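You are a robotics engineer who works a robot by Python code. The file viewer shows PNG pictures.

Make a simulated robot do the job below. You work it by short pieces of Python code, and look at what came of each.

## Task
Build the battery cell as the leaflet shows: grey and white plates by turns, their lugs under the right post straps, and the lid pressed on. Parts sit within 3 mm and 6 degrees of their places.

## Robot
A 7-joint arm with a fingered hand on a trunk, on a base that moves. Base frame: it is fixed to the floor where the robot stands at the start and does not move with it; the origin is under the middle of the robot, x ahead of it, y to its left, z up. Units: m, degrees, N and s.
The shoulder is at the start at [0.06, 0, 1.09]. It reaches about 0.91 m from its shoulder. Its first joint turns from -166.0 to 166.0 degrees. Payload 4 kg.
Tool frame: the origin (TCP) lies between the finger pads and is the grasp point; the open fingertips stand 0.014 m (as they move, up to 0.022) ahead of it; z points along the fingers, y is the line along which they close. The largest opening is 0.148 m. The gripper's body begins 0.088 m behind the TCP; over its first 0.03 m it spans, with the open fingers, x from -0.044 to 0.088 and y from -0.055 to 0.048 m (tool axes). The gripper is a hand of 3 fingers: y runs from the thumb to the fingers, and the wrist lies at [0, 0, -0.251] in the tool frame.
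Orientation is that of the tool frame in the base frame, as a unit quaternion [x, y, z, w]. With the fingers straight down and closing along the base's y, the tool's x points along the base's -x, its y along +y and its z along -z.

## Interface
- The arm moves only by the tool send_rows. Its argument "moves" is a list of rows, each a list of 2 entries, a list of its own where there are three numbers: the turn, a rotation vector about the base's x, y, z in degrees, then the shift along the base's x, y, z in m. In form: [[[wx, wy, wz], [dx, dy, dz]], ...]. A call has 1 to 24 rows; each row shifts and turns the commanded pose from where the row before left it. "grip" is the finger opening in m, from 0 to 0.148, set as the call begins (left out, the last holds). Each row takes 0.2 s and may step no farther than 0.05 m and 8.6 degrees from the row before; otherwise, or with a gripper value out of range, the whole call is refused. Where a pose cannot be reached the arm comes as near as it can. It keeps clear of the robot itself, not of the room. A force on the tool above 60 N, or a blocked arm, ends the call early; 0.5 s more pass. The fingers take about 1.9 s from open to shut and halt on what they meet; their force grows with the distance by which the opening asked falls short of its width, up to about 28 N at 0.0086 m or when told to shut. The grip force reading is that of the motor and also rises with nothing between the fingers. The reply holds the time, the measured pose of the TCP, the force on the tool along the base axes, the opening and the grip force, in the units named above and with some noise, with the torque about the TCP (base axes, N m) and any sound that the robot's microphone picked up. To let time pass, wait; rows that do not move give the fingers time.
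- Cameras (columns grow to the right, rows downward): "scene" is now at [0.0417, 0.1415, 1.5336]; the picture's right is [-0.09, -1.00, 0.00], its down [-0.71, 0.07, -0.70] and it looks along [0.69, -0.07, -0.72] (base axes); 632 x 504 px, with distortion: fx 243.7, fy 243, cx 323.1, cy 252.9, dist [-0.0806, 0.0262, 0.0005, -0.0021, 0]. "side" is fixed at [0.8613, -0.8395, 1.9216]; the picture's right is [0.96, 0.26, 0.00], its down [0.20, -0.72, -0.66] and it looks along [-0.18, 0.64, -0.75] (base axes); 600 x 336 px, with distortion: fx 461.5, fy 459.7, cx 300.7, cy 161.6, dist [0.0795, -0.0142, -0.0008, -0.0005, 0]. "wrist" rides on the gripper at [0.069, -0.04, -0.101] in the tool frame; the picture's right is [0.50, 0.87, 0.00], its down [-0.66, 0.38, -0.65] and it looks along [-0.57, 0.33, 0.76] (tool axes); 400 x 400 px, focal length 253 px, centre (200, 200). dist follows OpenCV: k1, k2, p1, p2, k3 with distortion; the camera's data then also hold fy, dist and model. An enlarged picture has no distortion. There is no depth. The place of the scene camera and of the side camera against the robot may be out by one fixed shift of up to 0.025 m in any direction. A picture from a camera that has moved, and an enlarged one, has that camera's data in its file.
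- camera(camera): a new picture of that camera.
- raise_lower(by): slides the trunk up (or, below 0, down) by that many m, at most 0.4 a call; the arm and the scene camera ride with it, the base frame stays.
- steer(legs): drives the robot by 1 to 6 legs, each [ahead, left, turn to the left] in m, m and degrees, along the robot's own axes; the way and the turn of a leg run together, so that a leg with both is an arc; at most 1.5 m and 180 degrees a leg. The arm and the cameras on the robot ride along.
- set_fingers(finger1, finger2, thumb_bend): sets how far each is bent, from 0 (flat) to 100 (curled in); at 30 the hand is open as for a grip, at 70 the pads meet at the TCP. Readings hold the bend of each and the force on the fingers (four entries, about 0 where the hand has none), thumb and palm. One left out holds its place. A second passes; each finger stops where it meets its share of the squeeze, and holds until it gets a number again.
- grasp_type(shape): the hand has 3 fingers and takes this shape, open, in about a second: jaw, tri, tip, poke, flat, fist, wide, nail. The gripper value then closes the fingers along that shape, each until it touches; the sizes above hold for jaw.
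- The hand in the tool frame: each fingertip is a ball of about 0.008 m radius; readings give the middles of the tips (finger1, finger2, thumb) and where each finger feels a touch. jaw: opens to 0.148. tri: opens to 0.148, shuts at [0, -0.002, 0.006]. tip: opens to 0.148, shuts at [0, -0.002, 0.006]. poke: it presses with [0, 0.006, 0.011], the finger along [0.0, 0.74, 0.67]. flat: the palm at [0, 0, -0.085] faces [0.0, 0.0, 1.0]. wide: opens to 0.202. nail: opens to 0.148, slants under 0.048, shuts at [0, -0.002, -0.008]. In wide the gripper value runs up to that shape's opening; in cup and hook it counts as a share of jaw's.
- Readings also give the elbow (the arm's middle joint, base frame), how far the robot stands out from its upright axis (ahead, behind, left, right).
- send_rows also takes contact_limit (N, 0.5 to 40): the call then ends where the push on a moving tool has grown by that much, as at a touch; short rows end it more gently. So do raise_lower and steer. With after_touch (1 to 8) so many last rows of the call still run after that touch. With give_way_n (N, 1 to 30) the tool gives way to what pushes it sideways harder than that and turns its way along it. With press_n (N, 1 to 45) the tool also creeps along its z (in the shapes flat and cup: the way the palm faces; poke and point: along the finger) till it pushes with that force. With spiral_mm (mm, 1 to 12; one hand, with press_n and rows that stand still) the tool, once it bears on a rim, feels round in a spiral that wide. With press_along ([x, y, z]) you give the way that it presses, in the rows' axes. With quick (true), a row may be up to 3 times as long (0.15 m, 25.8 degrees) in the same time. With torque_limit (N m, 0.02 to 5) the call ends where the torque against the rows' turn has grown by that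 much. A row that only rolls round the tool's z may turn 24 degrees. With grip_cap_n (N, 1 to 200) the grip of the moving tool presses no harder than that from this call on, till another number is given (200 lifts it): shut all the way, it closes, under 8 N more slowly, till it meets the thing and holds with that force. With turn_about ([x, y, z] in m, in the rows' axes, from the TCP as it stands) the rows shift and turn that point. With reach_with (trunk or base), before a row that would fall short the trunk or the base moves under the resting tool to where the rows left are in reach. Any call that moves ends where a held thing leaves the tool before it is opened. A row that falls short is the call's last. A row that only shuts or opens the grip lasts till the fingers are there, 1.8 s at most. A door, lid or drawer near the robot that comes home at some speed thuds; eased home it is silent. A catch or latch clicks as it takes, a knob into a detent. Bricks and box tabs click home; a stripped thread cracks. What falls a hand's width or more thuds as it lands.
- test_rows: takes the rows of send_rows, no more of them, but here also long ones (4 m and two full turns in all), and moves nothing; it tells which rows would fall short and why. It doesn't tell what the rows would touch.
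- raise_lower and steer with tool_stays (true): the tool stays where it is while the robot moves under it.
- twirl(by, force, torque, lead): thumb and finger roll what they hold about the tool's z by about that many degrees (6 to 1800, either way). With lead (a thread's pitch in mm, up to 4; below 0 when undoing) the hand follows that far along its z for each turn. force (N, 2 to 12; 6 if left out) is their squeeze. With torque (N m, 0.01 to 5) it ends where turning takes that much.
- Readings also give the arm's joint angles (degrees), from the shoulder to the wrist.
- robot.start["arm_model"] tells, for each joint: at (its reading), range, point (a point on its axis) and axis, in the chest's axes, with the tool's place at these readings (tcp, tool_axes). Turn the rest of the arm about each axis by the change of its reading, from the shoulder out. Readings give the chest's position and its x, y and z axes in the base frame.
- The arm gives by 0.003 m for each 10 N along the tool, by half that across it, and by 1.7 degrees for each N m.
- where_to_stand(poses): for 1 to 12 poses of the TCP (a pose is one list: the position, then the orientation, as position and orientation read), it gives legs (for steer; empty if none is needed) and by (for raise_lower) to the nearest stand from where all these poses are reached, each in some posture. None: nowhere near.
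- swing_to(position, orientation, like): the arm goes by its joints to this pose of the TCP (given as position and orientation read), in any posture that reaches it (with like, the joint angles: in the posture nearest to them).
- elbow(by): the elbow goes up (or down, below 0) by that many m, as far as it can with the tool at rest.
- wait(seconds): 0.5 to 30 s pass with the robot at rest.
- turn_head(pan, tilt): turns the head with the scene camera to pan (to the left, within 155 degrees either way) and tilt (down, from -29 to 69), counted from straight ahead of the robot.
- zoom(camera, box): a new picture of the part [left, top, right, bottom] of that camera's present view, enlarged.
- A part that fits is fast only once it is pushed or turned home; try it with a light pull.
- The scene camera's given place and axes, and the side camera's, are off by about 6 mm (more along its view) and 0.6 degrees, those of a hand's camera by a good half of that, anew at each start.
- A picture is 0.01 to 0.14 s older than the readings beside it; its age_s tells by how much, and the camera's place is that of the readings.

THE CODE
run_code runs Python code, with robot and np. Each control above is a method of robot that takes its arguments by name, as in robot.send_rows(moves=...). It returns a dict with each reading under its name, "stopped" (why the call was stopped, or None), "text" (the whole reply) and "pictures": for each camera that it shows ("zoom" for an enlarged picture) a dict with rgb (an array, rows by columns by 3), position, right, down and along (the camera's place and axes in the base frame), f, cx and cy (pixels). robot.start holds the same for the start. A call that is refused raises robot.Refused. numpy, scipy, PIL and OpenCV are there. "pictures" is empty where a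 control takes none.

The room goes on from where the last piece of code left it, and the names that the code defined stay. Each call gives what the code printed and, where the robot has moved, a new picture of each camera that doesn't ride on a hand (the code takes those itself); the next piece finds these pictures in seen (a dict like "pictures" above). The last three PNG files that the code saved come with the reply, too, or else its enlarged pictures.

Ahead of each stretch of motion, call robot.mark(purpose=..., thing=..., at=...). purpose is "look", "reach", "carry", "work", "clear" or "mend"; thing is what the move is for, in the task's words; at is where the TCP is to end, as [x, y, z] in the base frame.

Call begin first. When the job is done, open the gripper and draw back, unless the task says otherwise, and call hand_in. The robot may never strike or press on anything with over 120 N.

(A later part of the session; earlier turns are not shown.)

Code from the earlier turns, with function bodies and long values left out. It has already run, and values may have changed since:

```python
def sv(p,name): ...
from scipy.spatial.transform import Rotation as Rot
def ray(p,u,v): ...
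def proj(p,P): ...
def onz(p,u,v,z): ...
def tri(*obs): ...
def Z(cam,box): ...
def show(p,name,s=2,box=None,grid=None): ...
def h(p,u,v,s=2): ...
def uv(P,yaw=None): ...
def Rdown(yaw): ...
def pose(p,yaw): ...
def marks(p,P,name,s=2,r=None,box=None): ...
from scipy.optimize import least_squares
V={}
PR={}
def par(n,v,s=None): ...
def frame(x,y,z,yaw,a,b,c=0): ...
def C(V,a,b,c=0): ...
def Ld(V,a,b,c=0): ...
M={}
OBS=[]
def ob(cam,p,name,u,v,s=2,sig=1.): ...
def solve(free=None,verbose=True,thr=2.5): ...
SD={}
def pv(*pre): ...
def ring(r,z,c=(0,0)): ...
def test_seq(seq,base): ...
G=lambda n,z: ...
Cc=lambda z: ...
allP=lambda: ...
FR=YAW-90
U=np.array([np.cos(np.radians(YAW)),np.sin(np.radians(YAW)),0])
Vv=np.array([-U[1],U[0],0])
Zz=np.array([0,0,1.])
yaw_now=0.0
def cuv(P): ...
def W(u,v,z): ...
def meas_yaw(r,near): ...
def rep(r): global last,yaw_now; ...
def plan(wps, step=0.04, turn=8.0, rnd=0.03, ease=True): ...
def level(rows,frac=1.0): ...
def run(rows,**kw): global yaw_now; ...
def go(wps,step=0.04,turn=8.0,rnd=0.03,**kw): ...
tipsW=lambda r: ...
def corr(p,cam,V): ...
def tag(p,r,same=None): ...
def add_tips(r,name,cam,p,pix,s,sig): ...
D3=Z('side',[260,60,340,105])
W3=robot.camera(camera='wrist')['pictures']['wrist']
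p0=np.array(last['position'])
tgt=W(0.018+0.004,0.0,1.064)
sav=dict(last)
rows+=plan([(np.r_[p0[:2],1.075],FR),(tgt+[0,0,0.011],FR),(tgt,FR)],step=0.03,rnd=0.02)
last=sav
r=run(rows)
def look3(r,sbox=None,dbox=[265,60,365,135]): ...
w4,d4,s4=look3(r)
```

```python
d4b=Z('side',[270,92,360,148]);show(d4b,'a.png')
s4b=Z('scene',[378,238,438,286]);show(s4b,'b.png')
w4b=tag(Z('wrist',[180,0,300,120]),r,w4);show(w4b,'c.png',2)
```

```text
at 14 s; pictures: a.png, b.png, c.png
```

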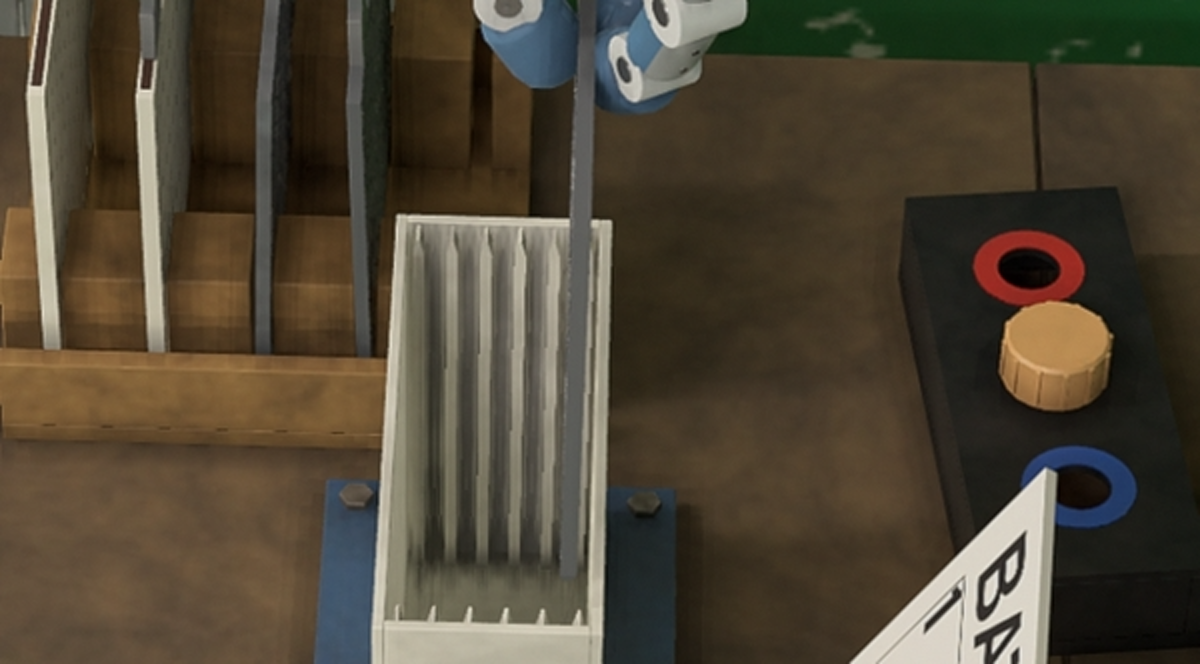

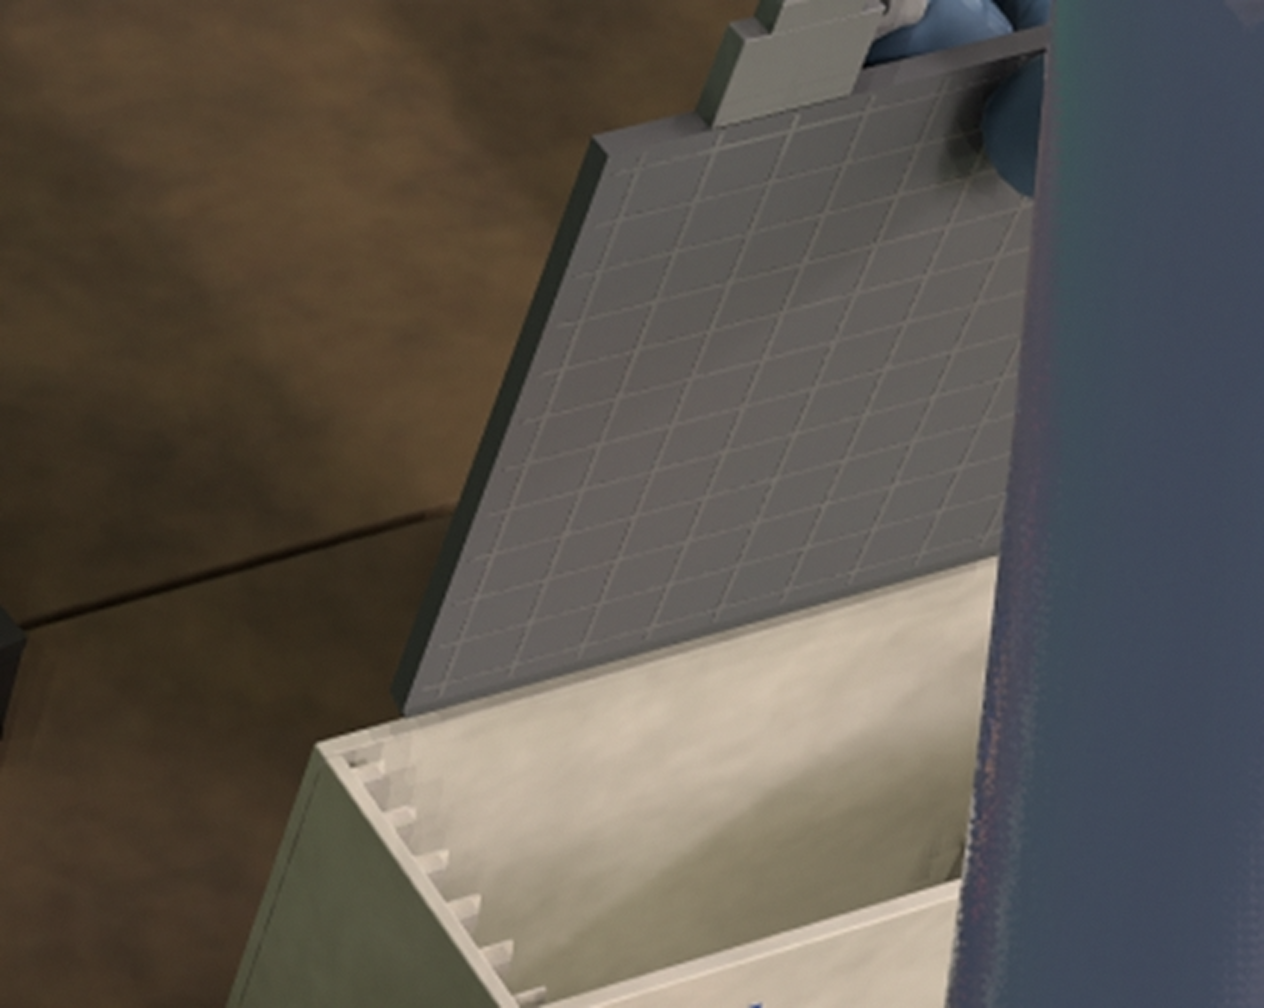

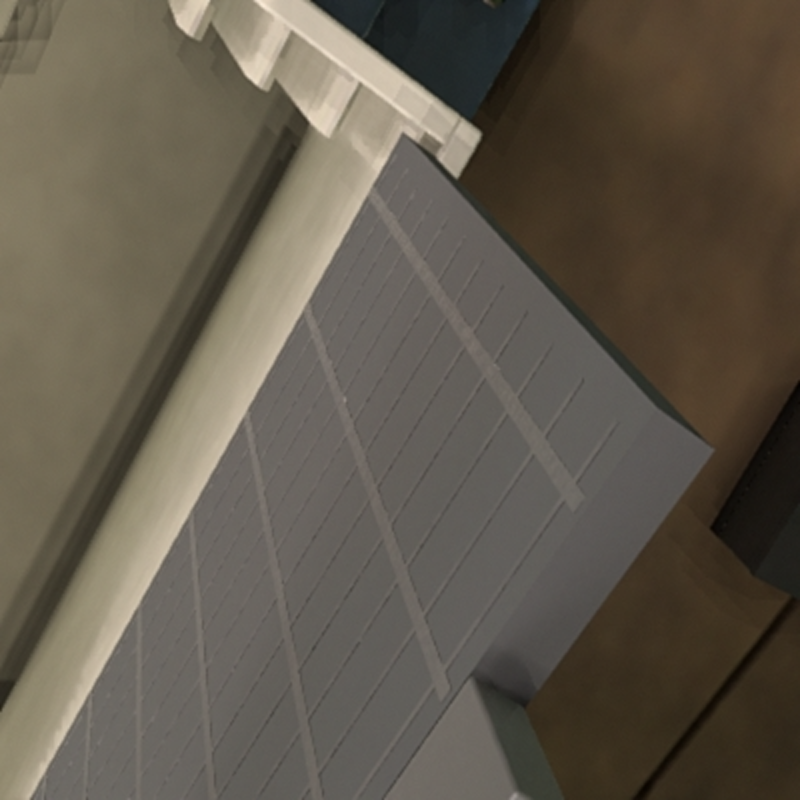

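```python
EDG=[]
def eb(cam,p,n1,n2,u,v,s=2,sig=1.):
    EDG.append((cam,{k:x for k,x in p.items() if k!='rgb'},n1,n2,(u+.5)/s-.5,(v+.5)/s-.5,sig/s))
def solve(free=None,verbose=True,thr=2.5):
    names=[n for n in V if free is None or n.startswith(tuple(free))]
    def res(x):
        Wv=dict(V);Wv.update(zip(names,x));r=[];cache={};pc={}
        def cam_(p,cam):
            key=(cam,tuple(p['position']),tuple(p['along']),p['f'],p['cx'],p['cy'],p.get('id'))
            if key not in cache: cache[key]=corr(p,cam,Wv)
            return cache[key]
        def pt(n):
            if n not in pc: pc[n]=M[n](Wv)
            return pc[n]
        for cam,p,n,u,v,sig in OBS: r+=list((proj(cam_(p,cam),pt(n))[0]-(u,v))/sig)
        for cam,p,n1,n2,u,v,sig in EDG:
            a,b=proj(cam_(p,cam),[pt(n1),pt(n2)]);t=(b-a)/np.linalg.norm(b-a);r.append((t[0]*(v-a[1])-t[1]*(u-a[0]))/sig)
        r+=[(Wv[n]-m)/s for n,(m,s) in PR.items()]
        return np.array(r)
    o=least_squares(res,[V[n] for n in names],x_scale='jac',loss='soft_l1',f_scale=2,max_nfev=12)
    V.update(zip(names,map(float,o.x)));r=o.fun
    cov=np.linalg.pinv(o.jac.T@o.jac);SD.update(zip(names,np.sqrt(np.diag(cov))))
    if verbose:
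        print('rms',np.sqrt(np.mean(r**2)))
        for i,ob_ in enumerate(OBS):
            if np.hypot(*r[2*i:2*i+2])>thr: print('  big',i,ob_[0],ob_[2],r[2*i:2*i+2].round(1))
        for i,e in enumerate(EDG):
            if abs(r[2*len(OBS)+i])>thr: print('  bigE',i,e[0],e[2],e[3],r[2*len(OBS)+i].round(1))
par('pH',.115);par('pTg',.004);par('pTw',.005,.001)
def plate(name,u,v,z,white=False):
    # pose of the bottom-edge centre in the case frame; a = yaw, l = lean (top toward +u), r = roll (left end up)
    for k,x in dict(u=u,v=v,z=z,a=0,l=0,r=0).items(): par(name+k,x)
    PR[name+'a']=(0,2.);PR[name+'l']=(0,2.);PR[name+'r']=(0,2.)
    def P(Vv_,a,b,c):
        R_=Rot.from_euler('xyz',[Vv_[name+'r'],Vv_[name+'l'],Vv_[name+'a']],degrees=True)
        q=R_.apply([a*Vv_['pTw' if white else 'pTg']/2,b*Vv_['pW']/2,c*Vv_['pH']])
        return C(Vv_,Vv_[name+'u']+q[0],Vv_[name+'v']+q[1],Vv_[name+'z']+q[2]-Vv_['cz'])
    for t,c in (('T',1),('B',0)):
        for s,b in (('L',1),('R',-1)):
            for f,a in (('f',-1),('b',1),('m',0)): M[name+t+s+f]=lambda Vv_,a=a,b=b,c=c:P(Vv_,a,b,c)
def obs(cam,p,s,sig,pre='',**k):
    for n,(u,v) in k.items(): ob(cam,p,(pre+n) if (pre+n) in M else n,u,v,s,sig)
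plate('A_',.018,0,.95)
obs('d',d4b,2,1.2,'A_',cFL=(398,214),cBL=(612,221),cFR=(372,624),cBR=(603,628),BRm=(568,577))
eb('d',d4b,'A_TLm','A_TRm',584.5,100);eb('d',d4,'A_TLm','A_TRm',593.5,220)
obs('s',s4b,2,1.5,'A_',TLf=(608,156),TLb=(594,136),BLf=(403,714),BLb=(389,695),cBL=(316,745))
obs('s',s4,2,1.5,'A_',cFL=(391,772),boltBL=(95,864),lidFR=(101,541))
obs('w',w4b,2,2.,'A_',TLf=(659,408),TLb=(713,448),BLf=(404,134),cBL=(482,133))
obs('w',w4,3,2.5,'A_',TRf=(402,802),TRb=(413,806),cFR=(347,433),lidFR=(880,254),lidBR=(997,317),lidbluehole=(996,209))
import time;t0=time.time();solve();print(time.time()-t0);pv('A_','p','c','w','n4')
```

```text
rms 0.7172511807733821
  big 59 w cFR [-1.7 -3.1]
  big 133 d cBR [-0.7  2.6]
  big 139 s cBL [ 1.2 -2.2]
2.494614839553833
w0=0.1156±0.0945, w1=0.0834±0.0922, w2=0.0484±0.0858, w3=0.0024±0.0006, w4=-0.0040±0.0008, w5=-0.0027±0.0007, cx=0.6269±0.0004, cy=0.1410±0.0005, cz=0.9348±0.0007, cyaw=13.3016±0.0608, cL=0.1509±0.0002, cW=0.0562±0.0002, cH=0.1277±0.0003, pz=0.9229±0.0007, pW=0.1431±0.0001, postz=0.8372±0.0008, capH=0.0148±0.0003, n4_0=0.1145±0.1041, n4_1=0.0163±0.0943, n4_2=-0.0096±0.0990, n4_3=-0.0003±0.0004, n4_4=0.0002±0.0004, n4_5=0.0005±0.0005, pH=0.1156±0.0004, pTg=0.0037±0.0001, pTw=0.0050±0.0010, A_u=0.0196±0.0002, A_v=-0.0005±0.0002, A_z=0.9507±0.0008, A_a=-0.1514±0.1281, A_l=0.0066±0.1189, A_r=0.6733±0.1174
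at 14 s; pictures: none, as the robot has not moved
```

```python
def row(du=0,dv=0,dz=0,wu=0,wv=0,wz=0):
    return [[float(x) for x in wu*U+wv*Vv+wz*Zz],[float(x) for x in du*U+dv*Vv+dz*Zz]]
def align_rows(nm,uslot,dz_first=-0.010,n=2,lean=True):
    # turn about the TCP so that the plate is square, and put its bottom edge over the slot
    wu,wv,wz=-V[nm+'r'],(-V[nm+'l'] if lean else 0),-V[nm+'a']
    B=W(V[nm+'u'],V[nm+'v'],V[nm+'z']);T=np.array(last['position'])
    B2=T+Rot.from_rotvec(np.radians(wu*U+wv*Vv+wz*Zz)).apply(B-T);q=cuv(B2)
    du,dv=uslot-q[0],-q[1];print('corr',du,dv,wu,wv,wz)
    return [row(du/n,dv/n,dz_first/n,wu/n,wv/n,wz/n) for _ in range(n)]
PITCH=0.0088
rows=align_rows('A_',2*PITCH,-0.009)+[row(dz=-0.0025)]*8
r=run(rows,contact_limit=3)
d5=Z('side',[270,92,360,148]);show(d5,'a.png')
s5=Z('scene',[378,238,438,286]);show(s5,'b.png')
```

```text
corr -0.0020344043949348176 0.0018207948959198283 -0.6732743404707021 -0.006648161633105458 0.15142991844086442
t=15.5 stop=stopped in row 7: the force on the tool changed by as much as was asked; the commanded pose now lies on the row's line, as far along as the tool got uvz=[0.0193 0.002  1.0497] yaw-FR=0.05 tilt(u,v)=-0.29,-0.37 F(u,v,z)=0.3,-0.1,-1.9 M=[0.0, -0.02, 0.01] gap=0.0052 gf=20.1
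  tips [[0.0046, 0.0038, 0.0048], [-0.0046, 0.0034, 0.0051], [-0.0002, -0.0105, 0.0042]] ff [0.0, 0.1, 0.0, 0.0, 18.3, 0.0] j [6.9, 27.3, -22.6, 84.2, 10.3, 70.5, -44.3] trunk [-0.525, 0.065]
  >> touch: [-, -, [0.0003, -0.0081, 0.0051]]
at 16 s; pictures: scene, side, a.png, b.png
```

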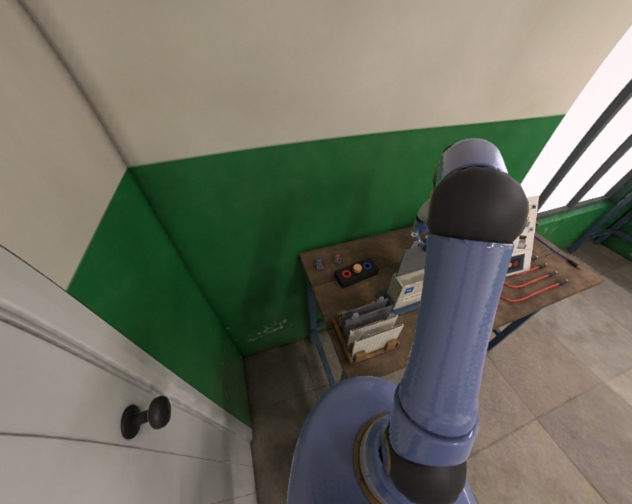

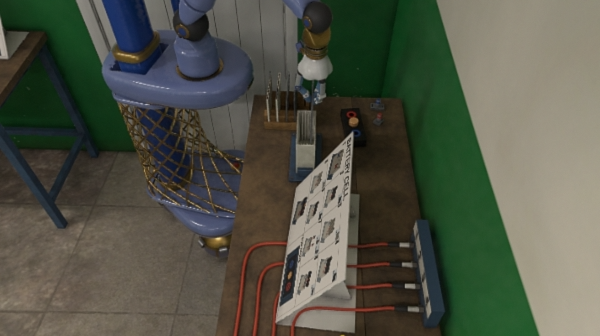

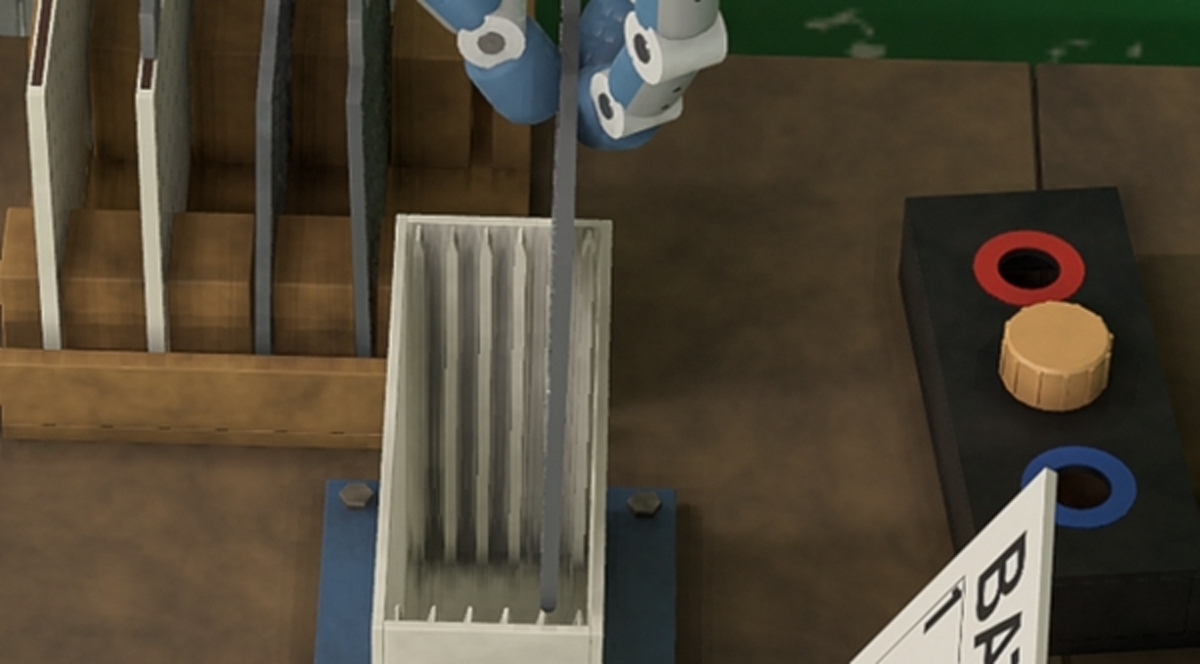

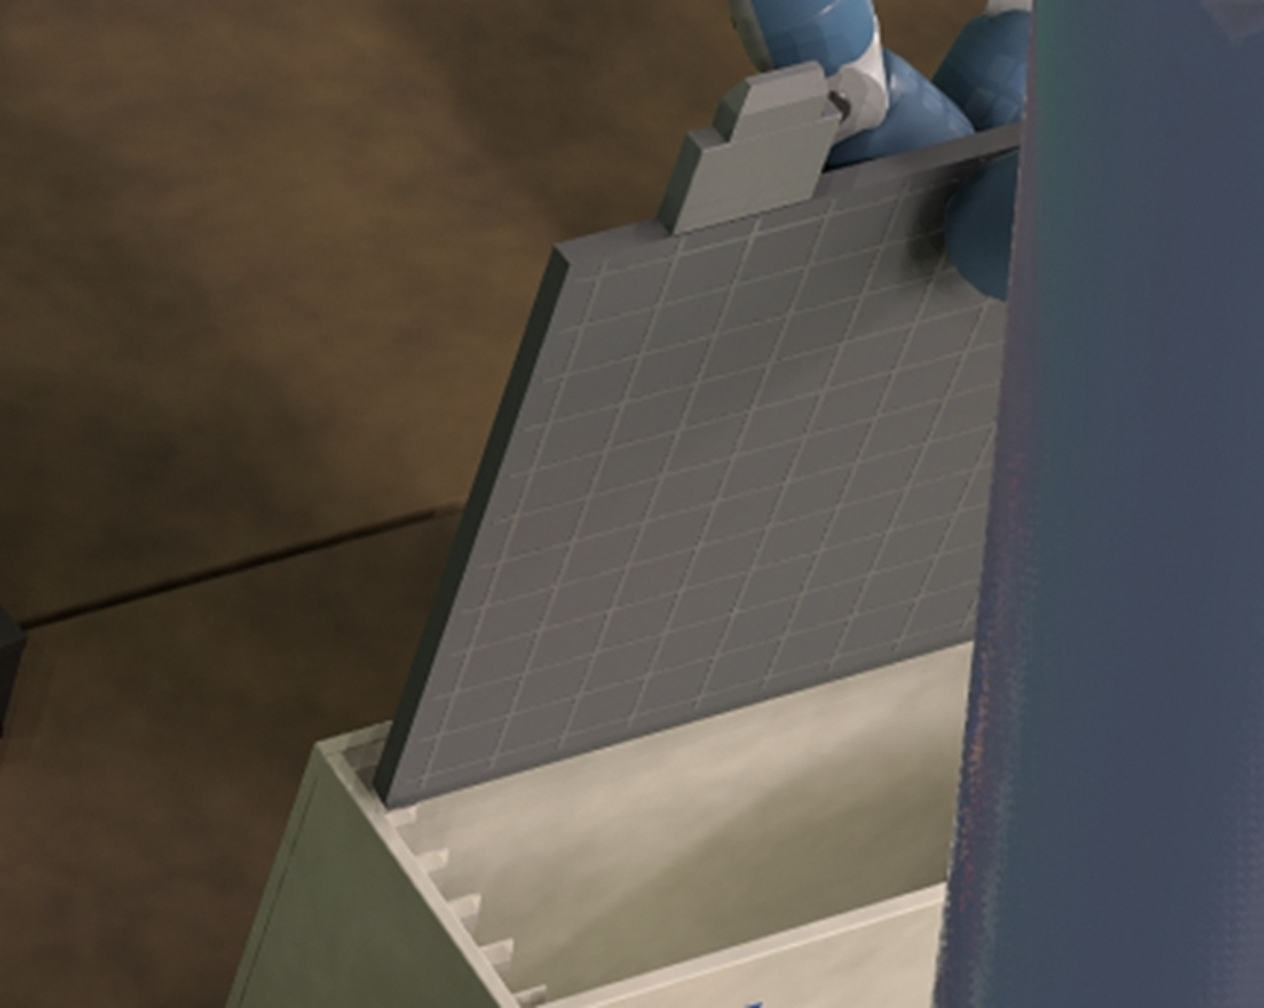

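```python
r5=r
w5=tag(robot.camera(camera='wrist')['pictures']['wrist'],r)
w5b=tag(Z('wrist',[190,0,300,110]),r,w5);show(w5b,'a.png',2)
w5c=tag(Z('wrist',[100,120,200,290]),r,w5);show(w5c,'b.png',2)
s5b=Z('scene',[385,262,415,286]);show(s5b,'c.png',2)
```

```text
at 16 s; pictures: a.png, b.png, c.png
```

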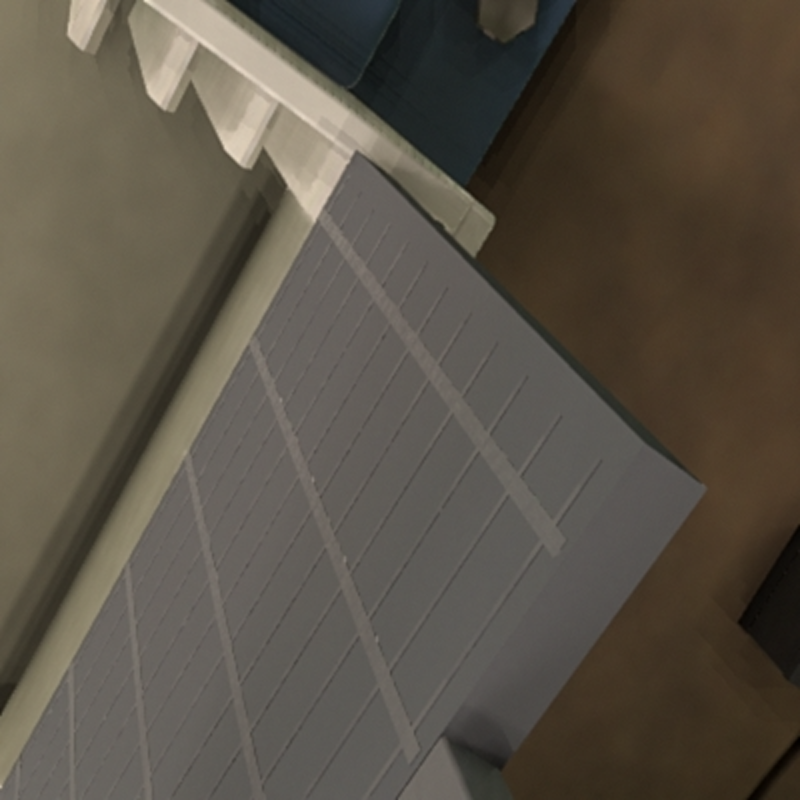

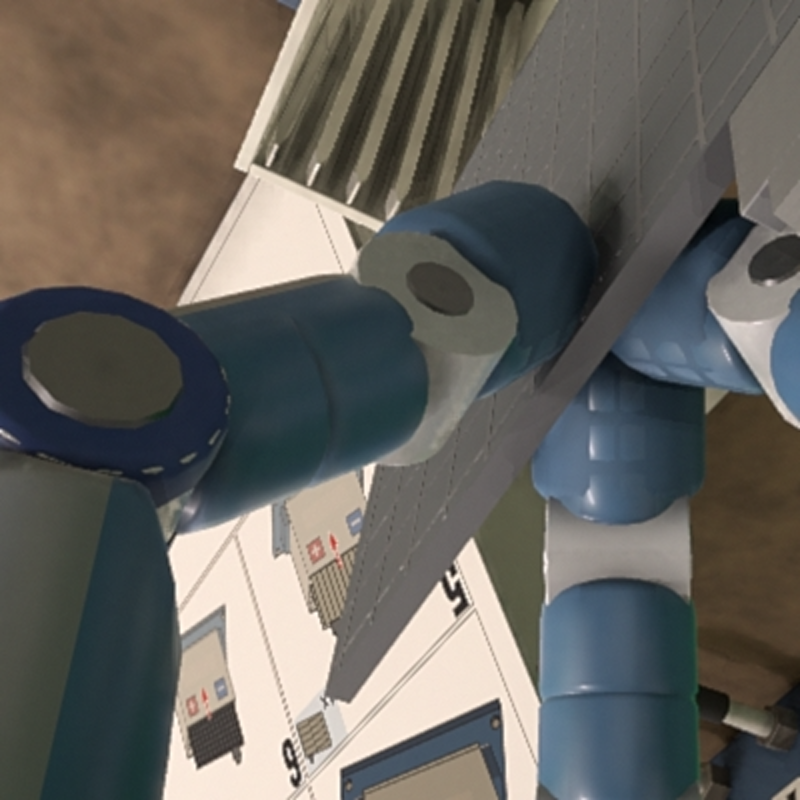

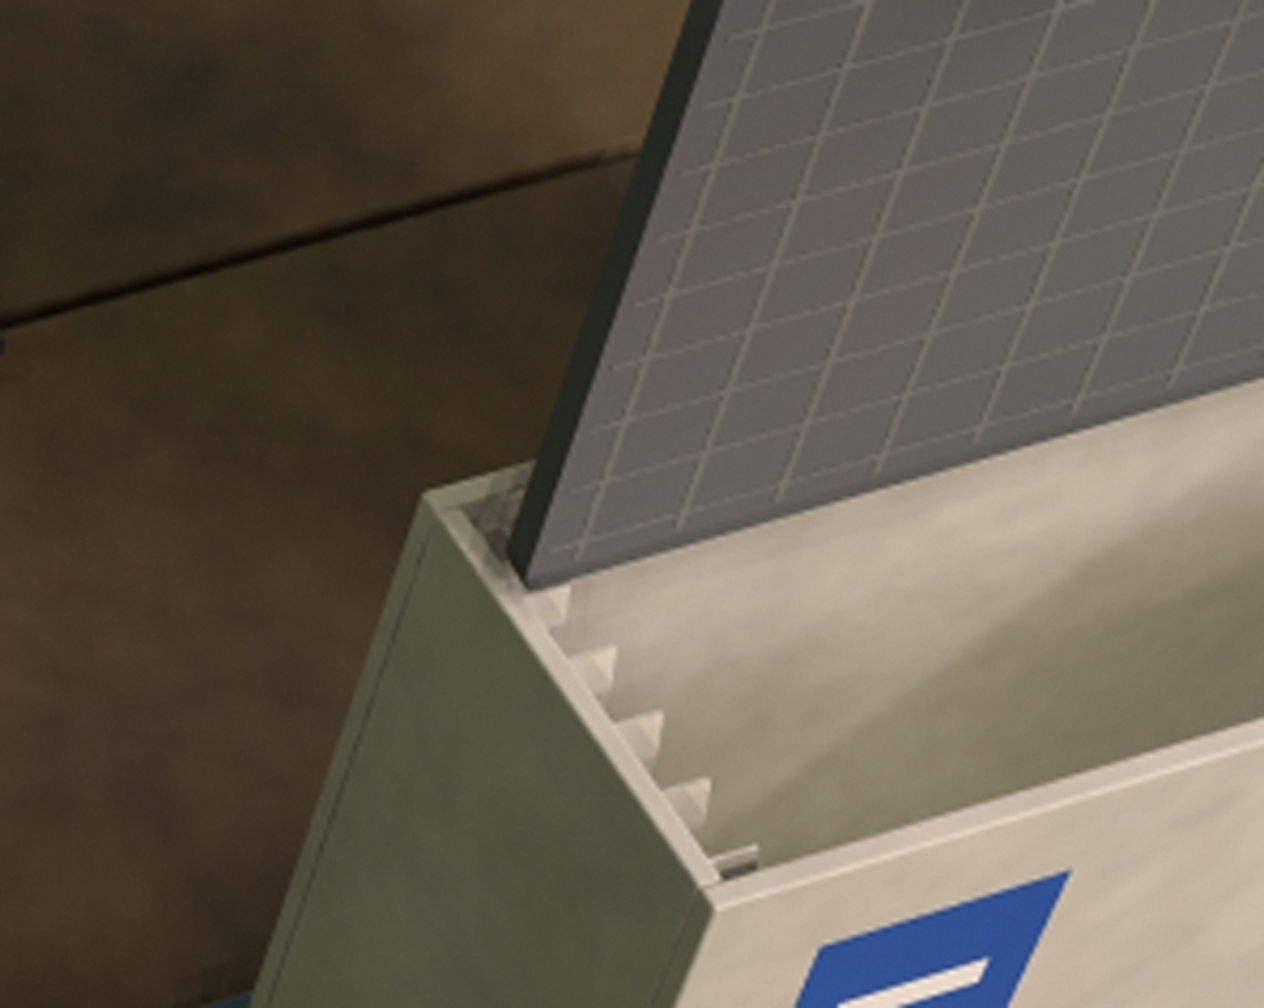

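```python
plate('B_',.015,0.002,.935)
obs('d',d5,2,1.2,'B_',BRm=(548,611))
eb('d',d5,'B_TLm','B_TRm',567,100)
obs('s',s5,2,1.5,'B_',TLf=(570,264),TLb=(555,245),BLf=(388,807),BLb=(374,787),cBL=(316,745))
obs('s',s5b,2,3,'B_',BLf=(527,589),BLb=(507,559),cBL=(422,494),cFL=(716,912))
obs('w',w5b,2,2.,'B_',TLf=(646,446),TLb=(706,489),BLf=(356,151),cBL=(496,218))
obs('w',w5c,2,2.,'B_',TRf=(328,695),TRb=(350,704),cFR=(234,167))
solve();pv('A_','B_','p','c','w','n5')
for nm,rr,pp in (('A_',None,w4),('B_',r5,w5)):
    print(nm,cuv(pp['tcp']),cuv(pp['tcp']+np.array([V[f"n{pp['id']}_{k}"] for k in (3,4,5)])),cuv(M[nm+'TLm'](V)),cuv(M[nm+'TRm'](V)),cuv(M[nm+'BLm'](V)),cuv(M[nm+'BRm'](V)))
```

```text
rms 0.7314857286806581
  big 59 w cFR [-1.7 -3.2]
  big 133 d cBR [-1.   2.9]
w0=0.1644±0.0857, w1=0.0888±0.0835, w2=0.0771±0.0785, w3=0.0020±0.0006, w4=-0.0038±0.0007, w5=-0.0029±0.0007, cx=0.6270±0.0004, cy=0.1408±0.0005, cz=0.9346±0.0007, cyaw=13.3452±0.0578, cL=0.1509±0.0002, cW=0.0563±0.0002, cH=0.1276±0.0003, pz=0.9229±0.0007, pW=0.1431±0.0001, postz=0.8372±0.0008, capH=0.0148±0.0003, pH=0.1153±0.0003, pTg=0.0038±0.0001, pTw=0.0050±0.0010, A_u=0.0197±0.0002, A_v=-0.0004±0.0002, A_z=0.9508±0.0008, A_a=-0.1226±0.1253, A_l=0.0662±0.1112, A_r=0.7325±0.1076, n5_0=0.0478±0.0915, n5_1=0.0224±0.0955, n5_2=-0.0764±0.0990, n5_3=-0.0008±0.0004, n5_4=-0.0000±0.0003, n5_5=0.0001±0.0004, B_u=0.0148±0.0002, B_v=0.0012±0.0002, B_z=0.9361±0.0008, B_a=0.0310±0.1134, B_l=0.6807±0.1171, B_r=-0.1618±0.1024
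A_ [ 0.0236 -0.0012  1.0649] [ 0.0237 -0.001   1.0653] [0.0199 0.0696 1.067 ] [ 0.0196 -0.0735  1.0652] [0.0198 0.0711 0.9517] [ 0.0195 -0.072   0.9499]
B_ [0.0193 0.0022 1.0497] [0.0185 0.0024 1.0498] [0.0161 0.0731 1.0512] [ 0.0162 -0.07    1.0516] [0.0147 0.0728 0.9359] [ 0.0148 -0.0703  0.9363]
at 16 s; pictures: none, as the robot has not moved
```

```python
rows=[row(0.001,-0.0006,0.0012,0,-0.2),row(0.001,-0.0006,0.0,0,-0.2),row(dz=-0.001)]+[row(dz=-0.002)]*7
r=run(rows,contact_limit=3.5)
d6=Z('side',[270,92,360,148]);show(d6,'a.png')
s6=Z('scene',[378,238,438,286]);show(s6,'b.png')
```

```text
t=17.9 stop=None uvz=[ 0.0226 -0.      1.0347] yaw-FR=0.05 tilt(u,v)=0.18,-0.59 F(u,v,z)=0.4,-0.4,-3.1 M=[0.0, -0.01, 0.04] gap=0.0052 gf=19.9
  tips [[0.0046, 0.0038, 0.0048], [-0.0046, 0.0034, 0.0051], [-0.0002, -0.0105, 0.0042]] ff [0.1, 0.0, 0.0, 0.0, 18.2, 0.0] j [7.1, 28.3, -22.2, 85.4, 10.8, 67.9, -44.6] trunk [-0.525, 0.065]
  >> touch: [-, -, [0.0003, -0.0067, 0.0053]]
at 18 s; pictures: scene, side, a.png, b.png
```

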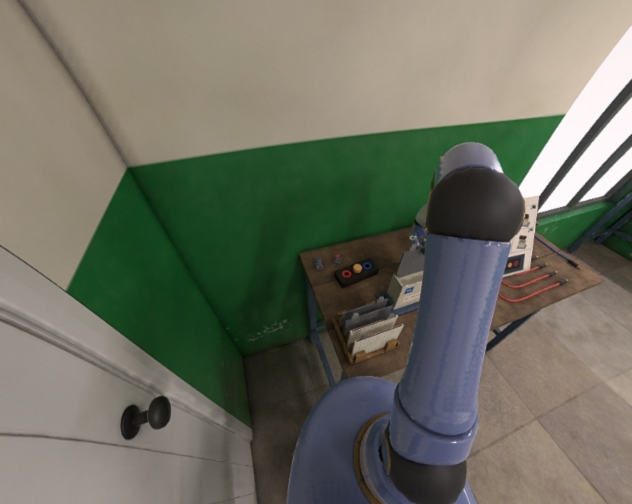

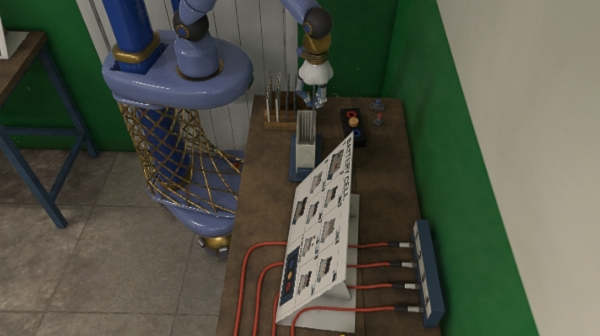

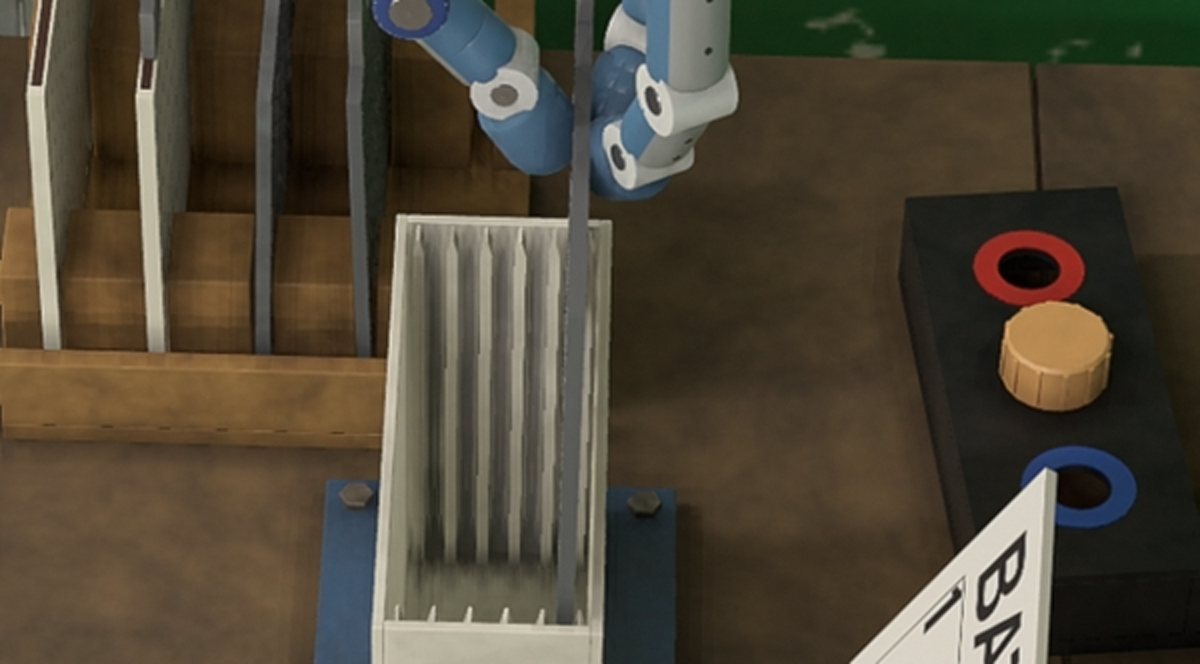

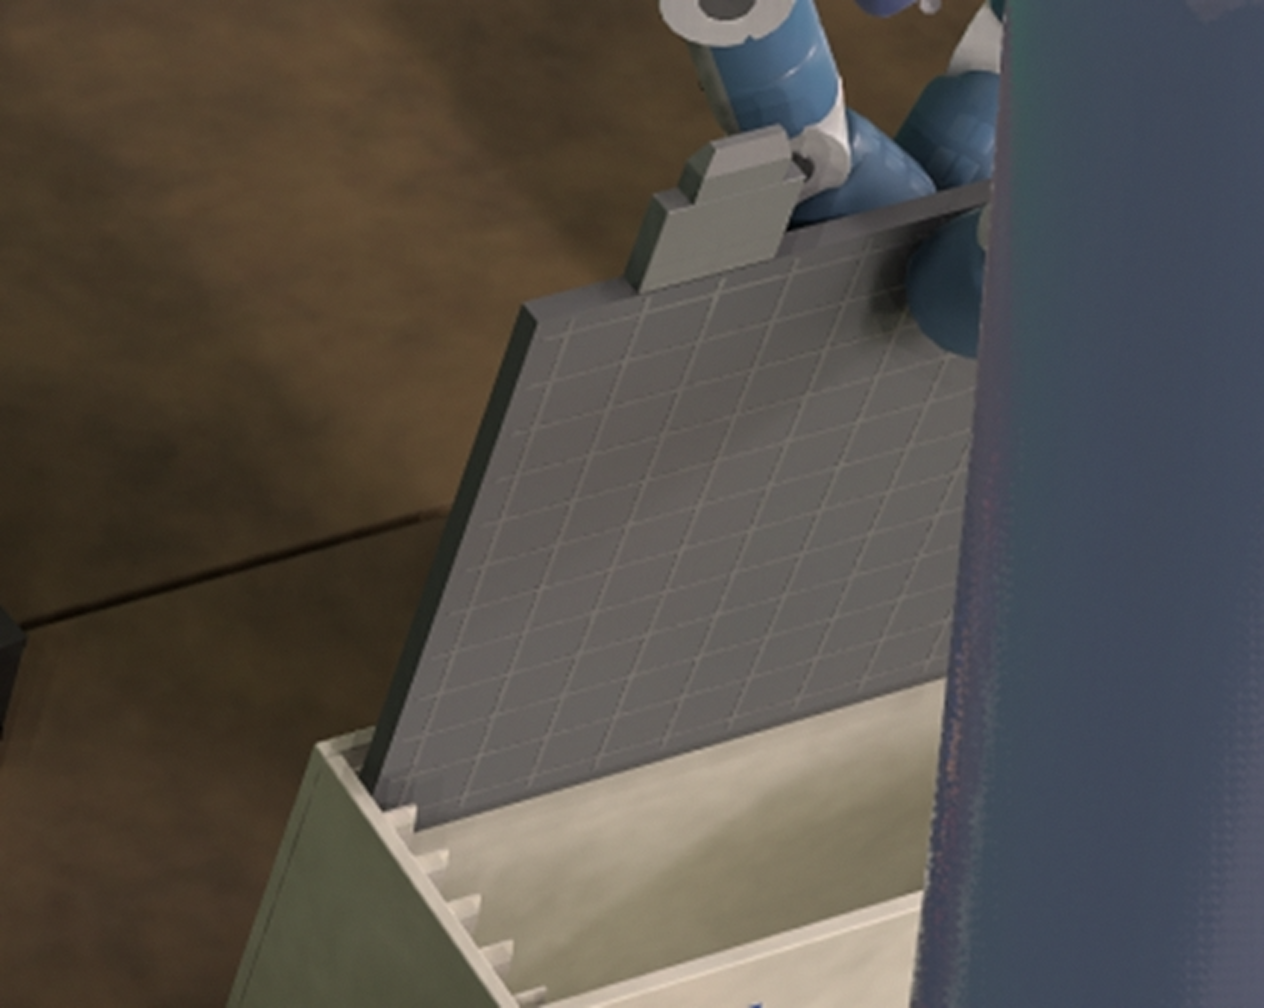

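```python
dz=0.951-last['position'][2]
n=17
rows=[row(-0.0006/n,0,dz/n) for _ in range(n)]
r=run(rows,contact_limit=4)
d7=Z('side',[270,92,360,148]);show(d7,'a.png')
s7=Z('scene',[378,248,438,296]);show(s7,'b.png')
```

```text
t=21.9 stop=None uvz=[0.0217 0.0005 0.9511] yaw-FR=0.05 tilt(u,v)=0.18,-0.59 F(u,v,z)=0.3,-0.7,-3.6 M=[0.03, -0.04, -0.02] gap=0.0052 gf=20.4
  tips [[0.0046, 0.0038, 0.0048], [-0.0046, 0.0034, 0.0051], [-0.0002, -0.0105, 0.0042]] ff [0.0, 0.0, 0.1, 0.0, 18.2, 0.0] j [8.4, 33.6, -20.2, 92.4, 13.0, 55.8, -46.4] trunk [-0.525, 0.065]
  >> touch: [-, -, [0.0007, -0.0066, 0.0046]]
at 22 s; pictures: scene, side, a.png, b.png
```

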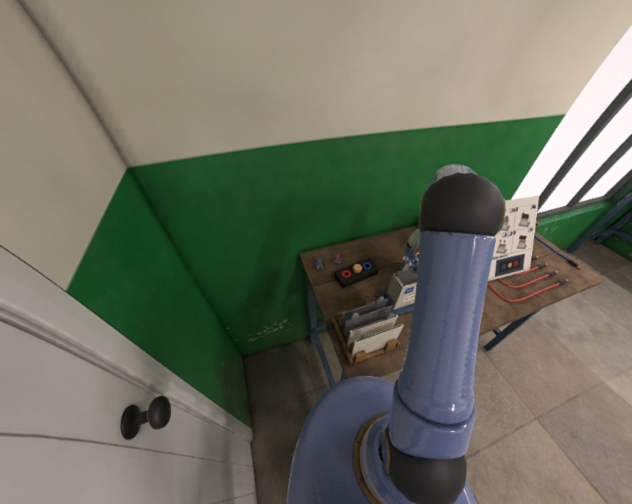

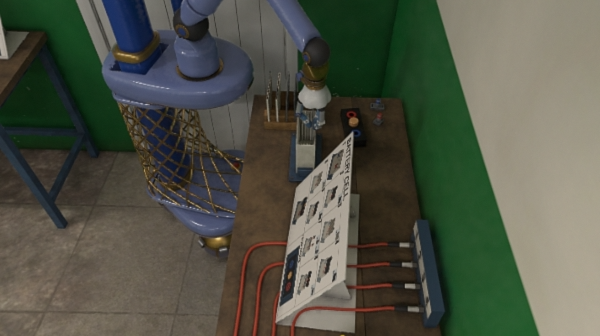

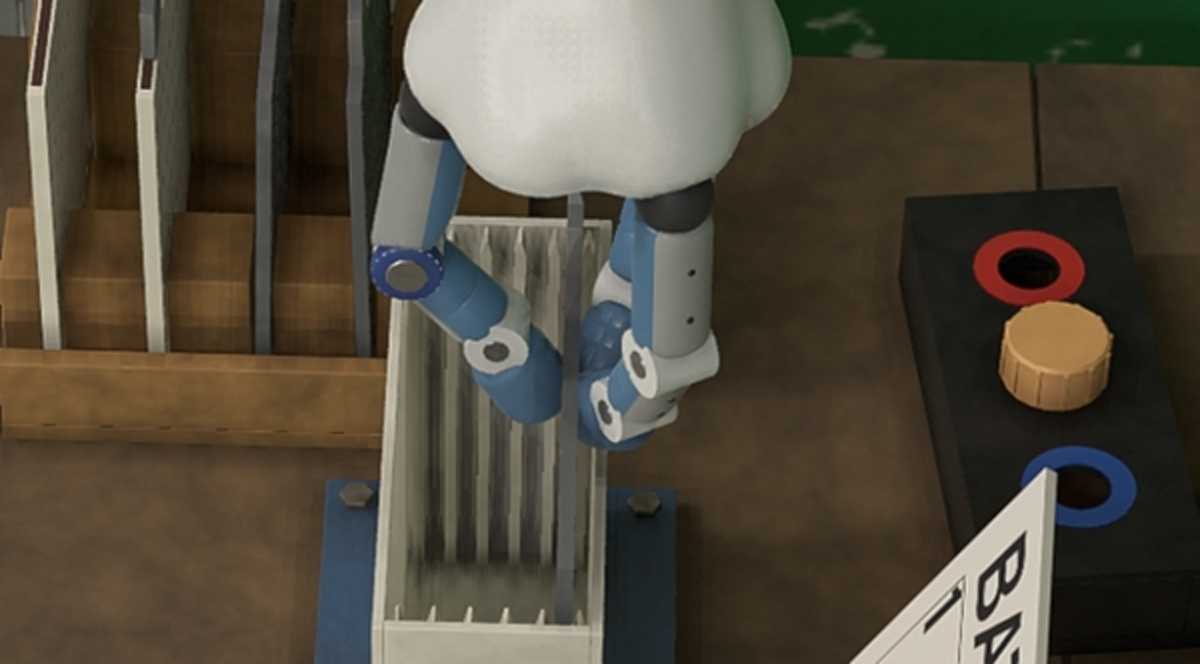

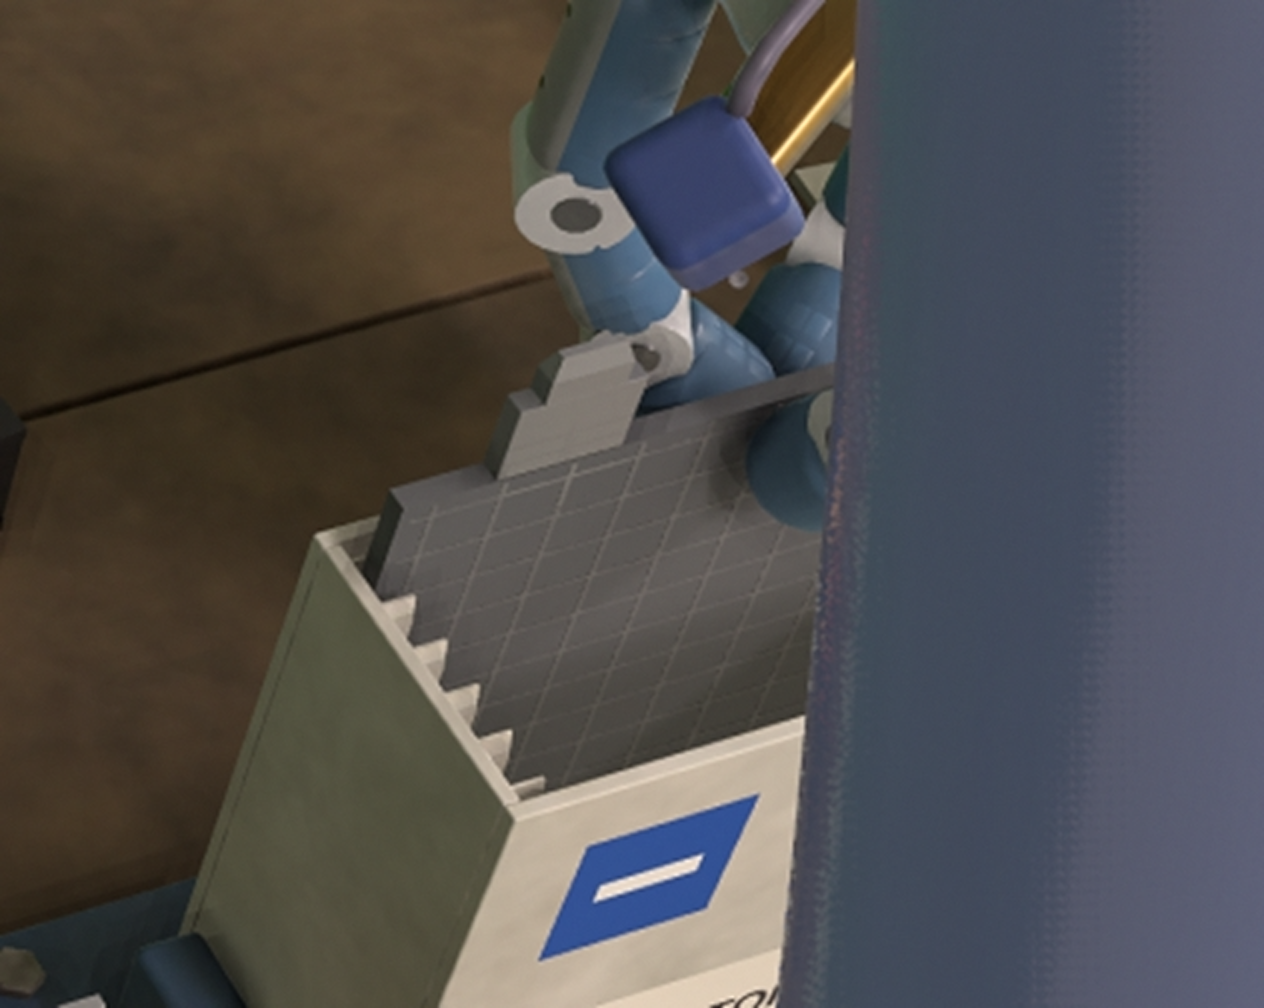

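```python
cmd=np.array(last['position']);cyaw=yaw_now
def plan(wps,step=0.04,turn=8.0,rnd=0.03,w0=(.5,),w1=(.5,.2),start=None):
    Q=[np.r_[cmd,cyaw] if start is None else np.r_[start[0],start[1]]]+[np.r_[P,y] for P,y in wps]
    D=[Q[0]]
    for i in range(1,len(Q)-1):
        a,b,c=Q[i-1],Q[i],Q[i+1]
        la=max(np.linalg.norm((b-a)[:3]),1e-6);lc=max(np.linalg.norm((c-b)[:3]),1e-6)
        A=b+(a-b)*min(rnd/la,.5);Cq=b+(c-b)*min(rnd/lc,.5)
        D+=[(1-t)**2*A+2*t*(1-t)*b+t*t*Cq for t in np.linspace(0,1,12)]
    D=np.array(D+[Q[-1]]);dd=np.diff(D,axis=0)
    cost=np.maximum(np.linalg.norm(dd[:,:3],axis=1)/step,np.abs(dd[:,3])/turn)+1e-9
    s=np.r_[0,np.cumsum(cost)];T=s[-1]
    m=max(0,int(np.ceil(T-sum(w0)-sum(w1))));w=np.r_[w0,np.ones(m),w1]
    ss=np.r_[0,np.cumsum(w)]/w.sum()*T
    X=np.stack([np.interp(ss,s,D[:,k]) for k in range(4)],1);dX=np.diff(X,axis=0)
    return [[[0,0,float(d[3])],[float(x) for x in d[:3]]] for d in dX]
def addtilt(rows,wu,wv):
    n=len(rows)
    for x in rows:
        x[0]=[float(a+b) for a,b in zip(x[0],(wu*U+wv*Vv)/n)]
    return rows
def run(rows,**kw):
    global yaw_now,cmd,cyaw
    for i in range(0,len(rows),24):
        ch=rows[i:i+24];r=robot.send_rows(moves=ch,**kw)
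        if not r['stopped']:
            dy=sum(x[0][2] for x in ch);yaw_now+=dy;cyaw+=dy;cmd=cmd+np.sum([x[1] for x in ch],axis=0)
        rep(r)
        print('  cmd',cuv(cmd),'err',cuv(r['position'])-cuv(cmd))
        if r['stopped']:
            cmd=np.array(r['position']);cyaw=yaw_now;break
    return r
robot.mark(purpose='clear',thing='grey plate',at=list(map(float,cmd)))
r=run([row()],grip=0.021)
tgt=W(V['W1u']+0.0032,V['W1v'],0.950)
robot.mark(purpose='reach',thing='white plate',at=list(map(float,tgt-[0,0,0.03])))
rows=addtilt(plan([(np.r_[cmd[:2],0.995],FR),(tgt+[0,0,.045],FR),(tgt,FR)],rnd=0.025,w1=(.6,.3,.12)),0.6,0.3)
r=run(rows)
d8=Z('side',[250,60,340,110]);marks(corr(d8,'d',V),np.vstack([tipsW(r),M['W1R'](V),M['W1L'](V)]),'a.png')
d8b=Z('side',[270,92,360,148]);show(d8b,'b.png')
```

```text
t=23.0 stop=None uvz=[0.0218 0.0006 0.9509] yaw-FR=0.05 tilt(u,v)=0.18,-0.59 F(u,v,z)=0.2,0.3,0.4 M=[0.02, -0.01, -0.02] gap=0.0208 gf=0.1
  tips [[0.0149, 0.0095, 0.005], [-0.0148, 0.009, 0.0053], [0.0001, -0.0196, 0.0056]] ff [0.1, 0.1, 0.1, 0.0, 0.0, 0.0] j [8.4, 33.6, -20.2, 92.4, 12.9, 55.7, -46.3] trunk [-0.525, 0.065]
  cmd [0.0217 0.0005 0.9511] err [ 0.0001  0.0001 -0.0002]
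t=25.6 stop=None uvz=[-0.1248  0.2051  0.9497] yaw-FR=-0.02 tilt(u,v)=0.07,-0.09 F(u,v,z)=-1.2,0.4,0.4 M=[-0.02, 0.02, -0.03] gap=0.0207 gf=0.0
  tips [[0.0158, 0.0087, 0.0046], [-0.0148, 0.009, 0.0053], [0.0001, -0.0196, 0.0056]] ff [0.1, 0.1, 0.1, 0.0, 0.0, 0.0] j [-9.3, -0.3, -16.2, 140.6, -0.1, 39.6, -20.5] trunk [-0.525, 0.065]
  cmd [-0.1264  0.2051  0.95  ] err [ 0.0016  0.     -0.0003]
at 26 s; pictures: scene, side, a.png, b.png
```

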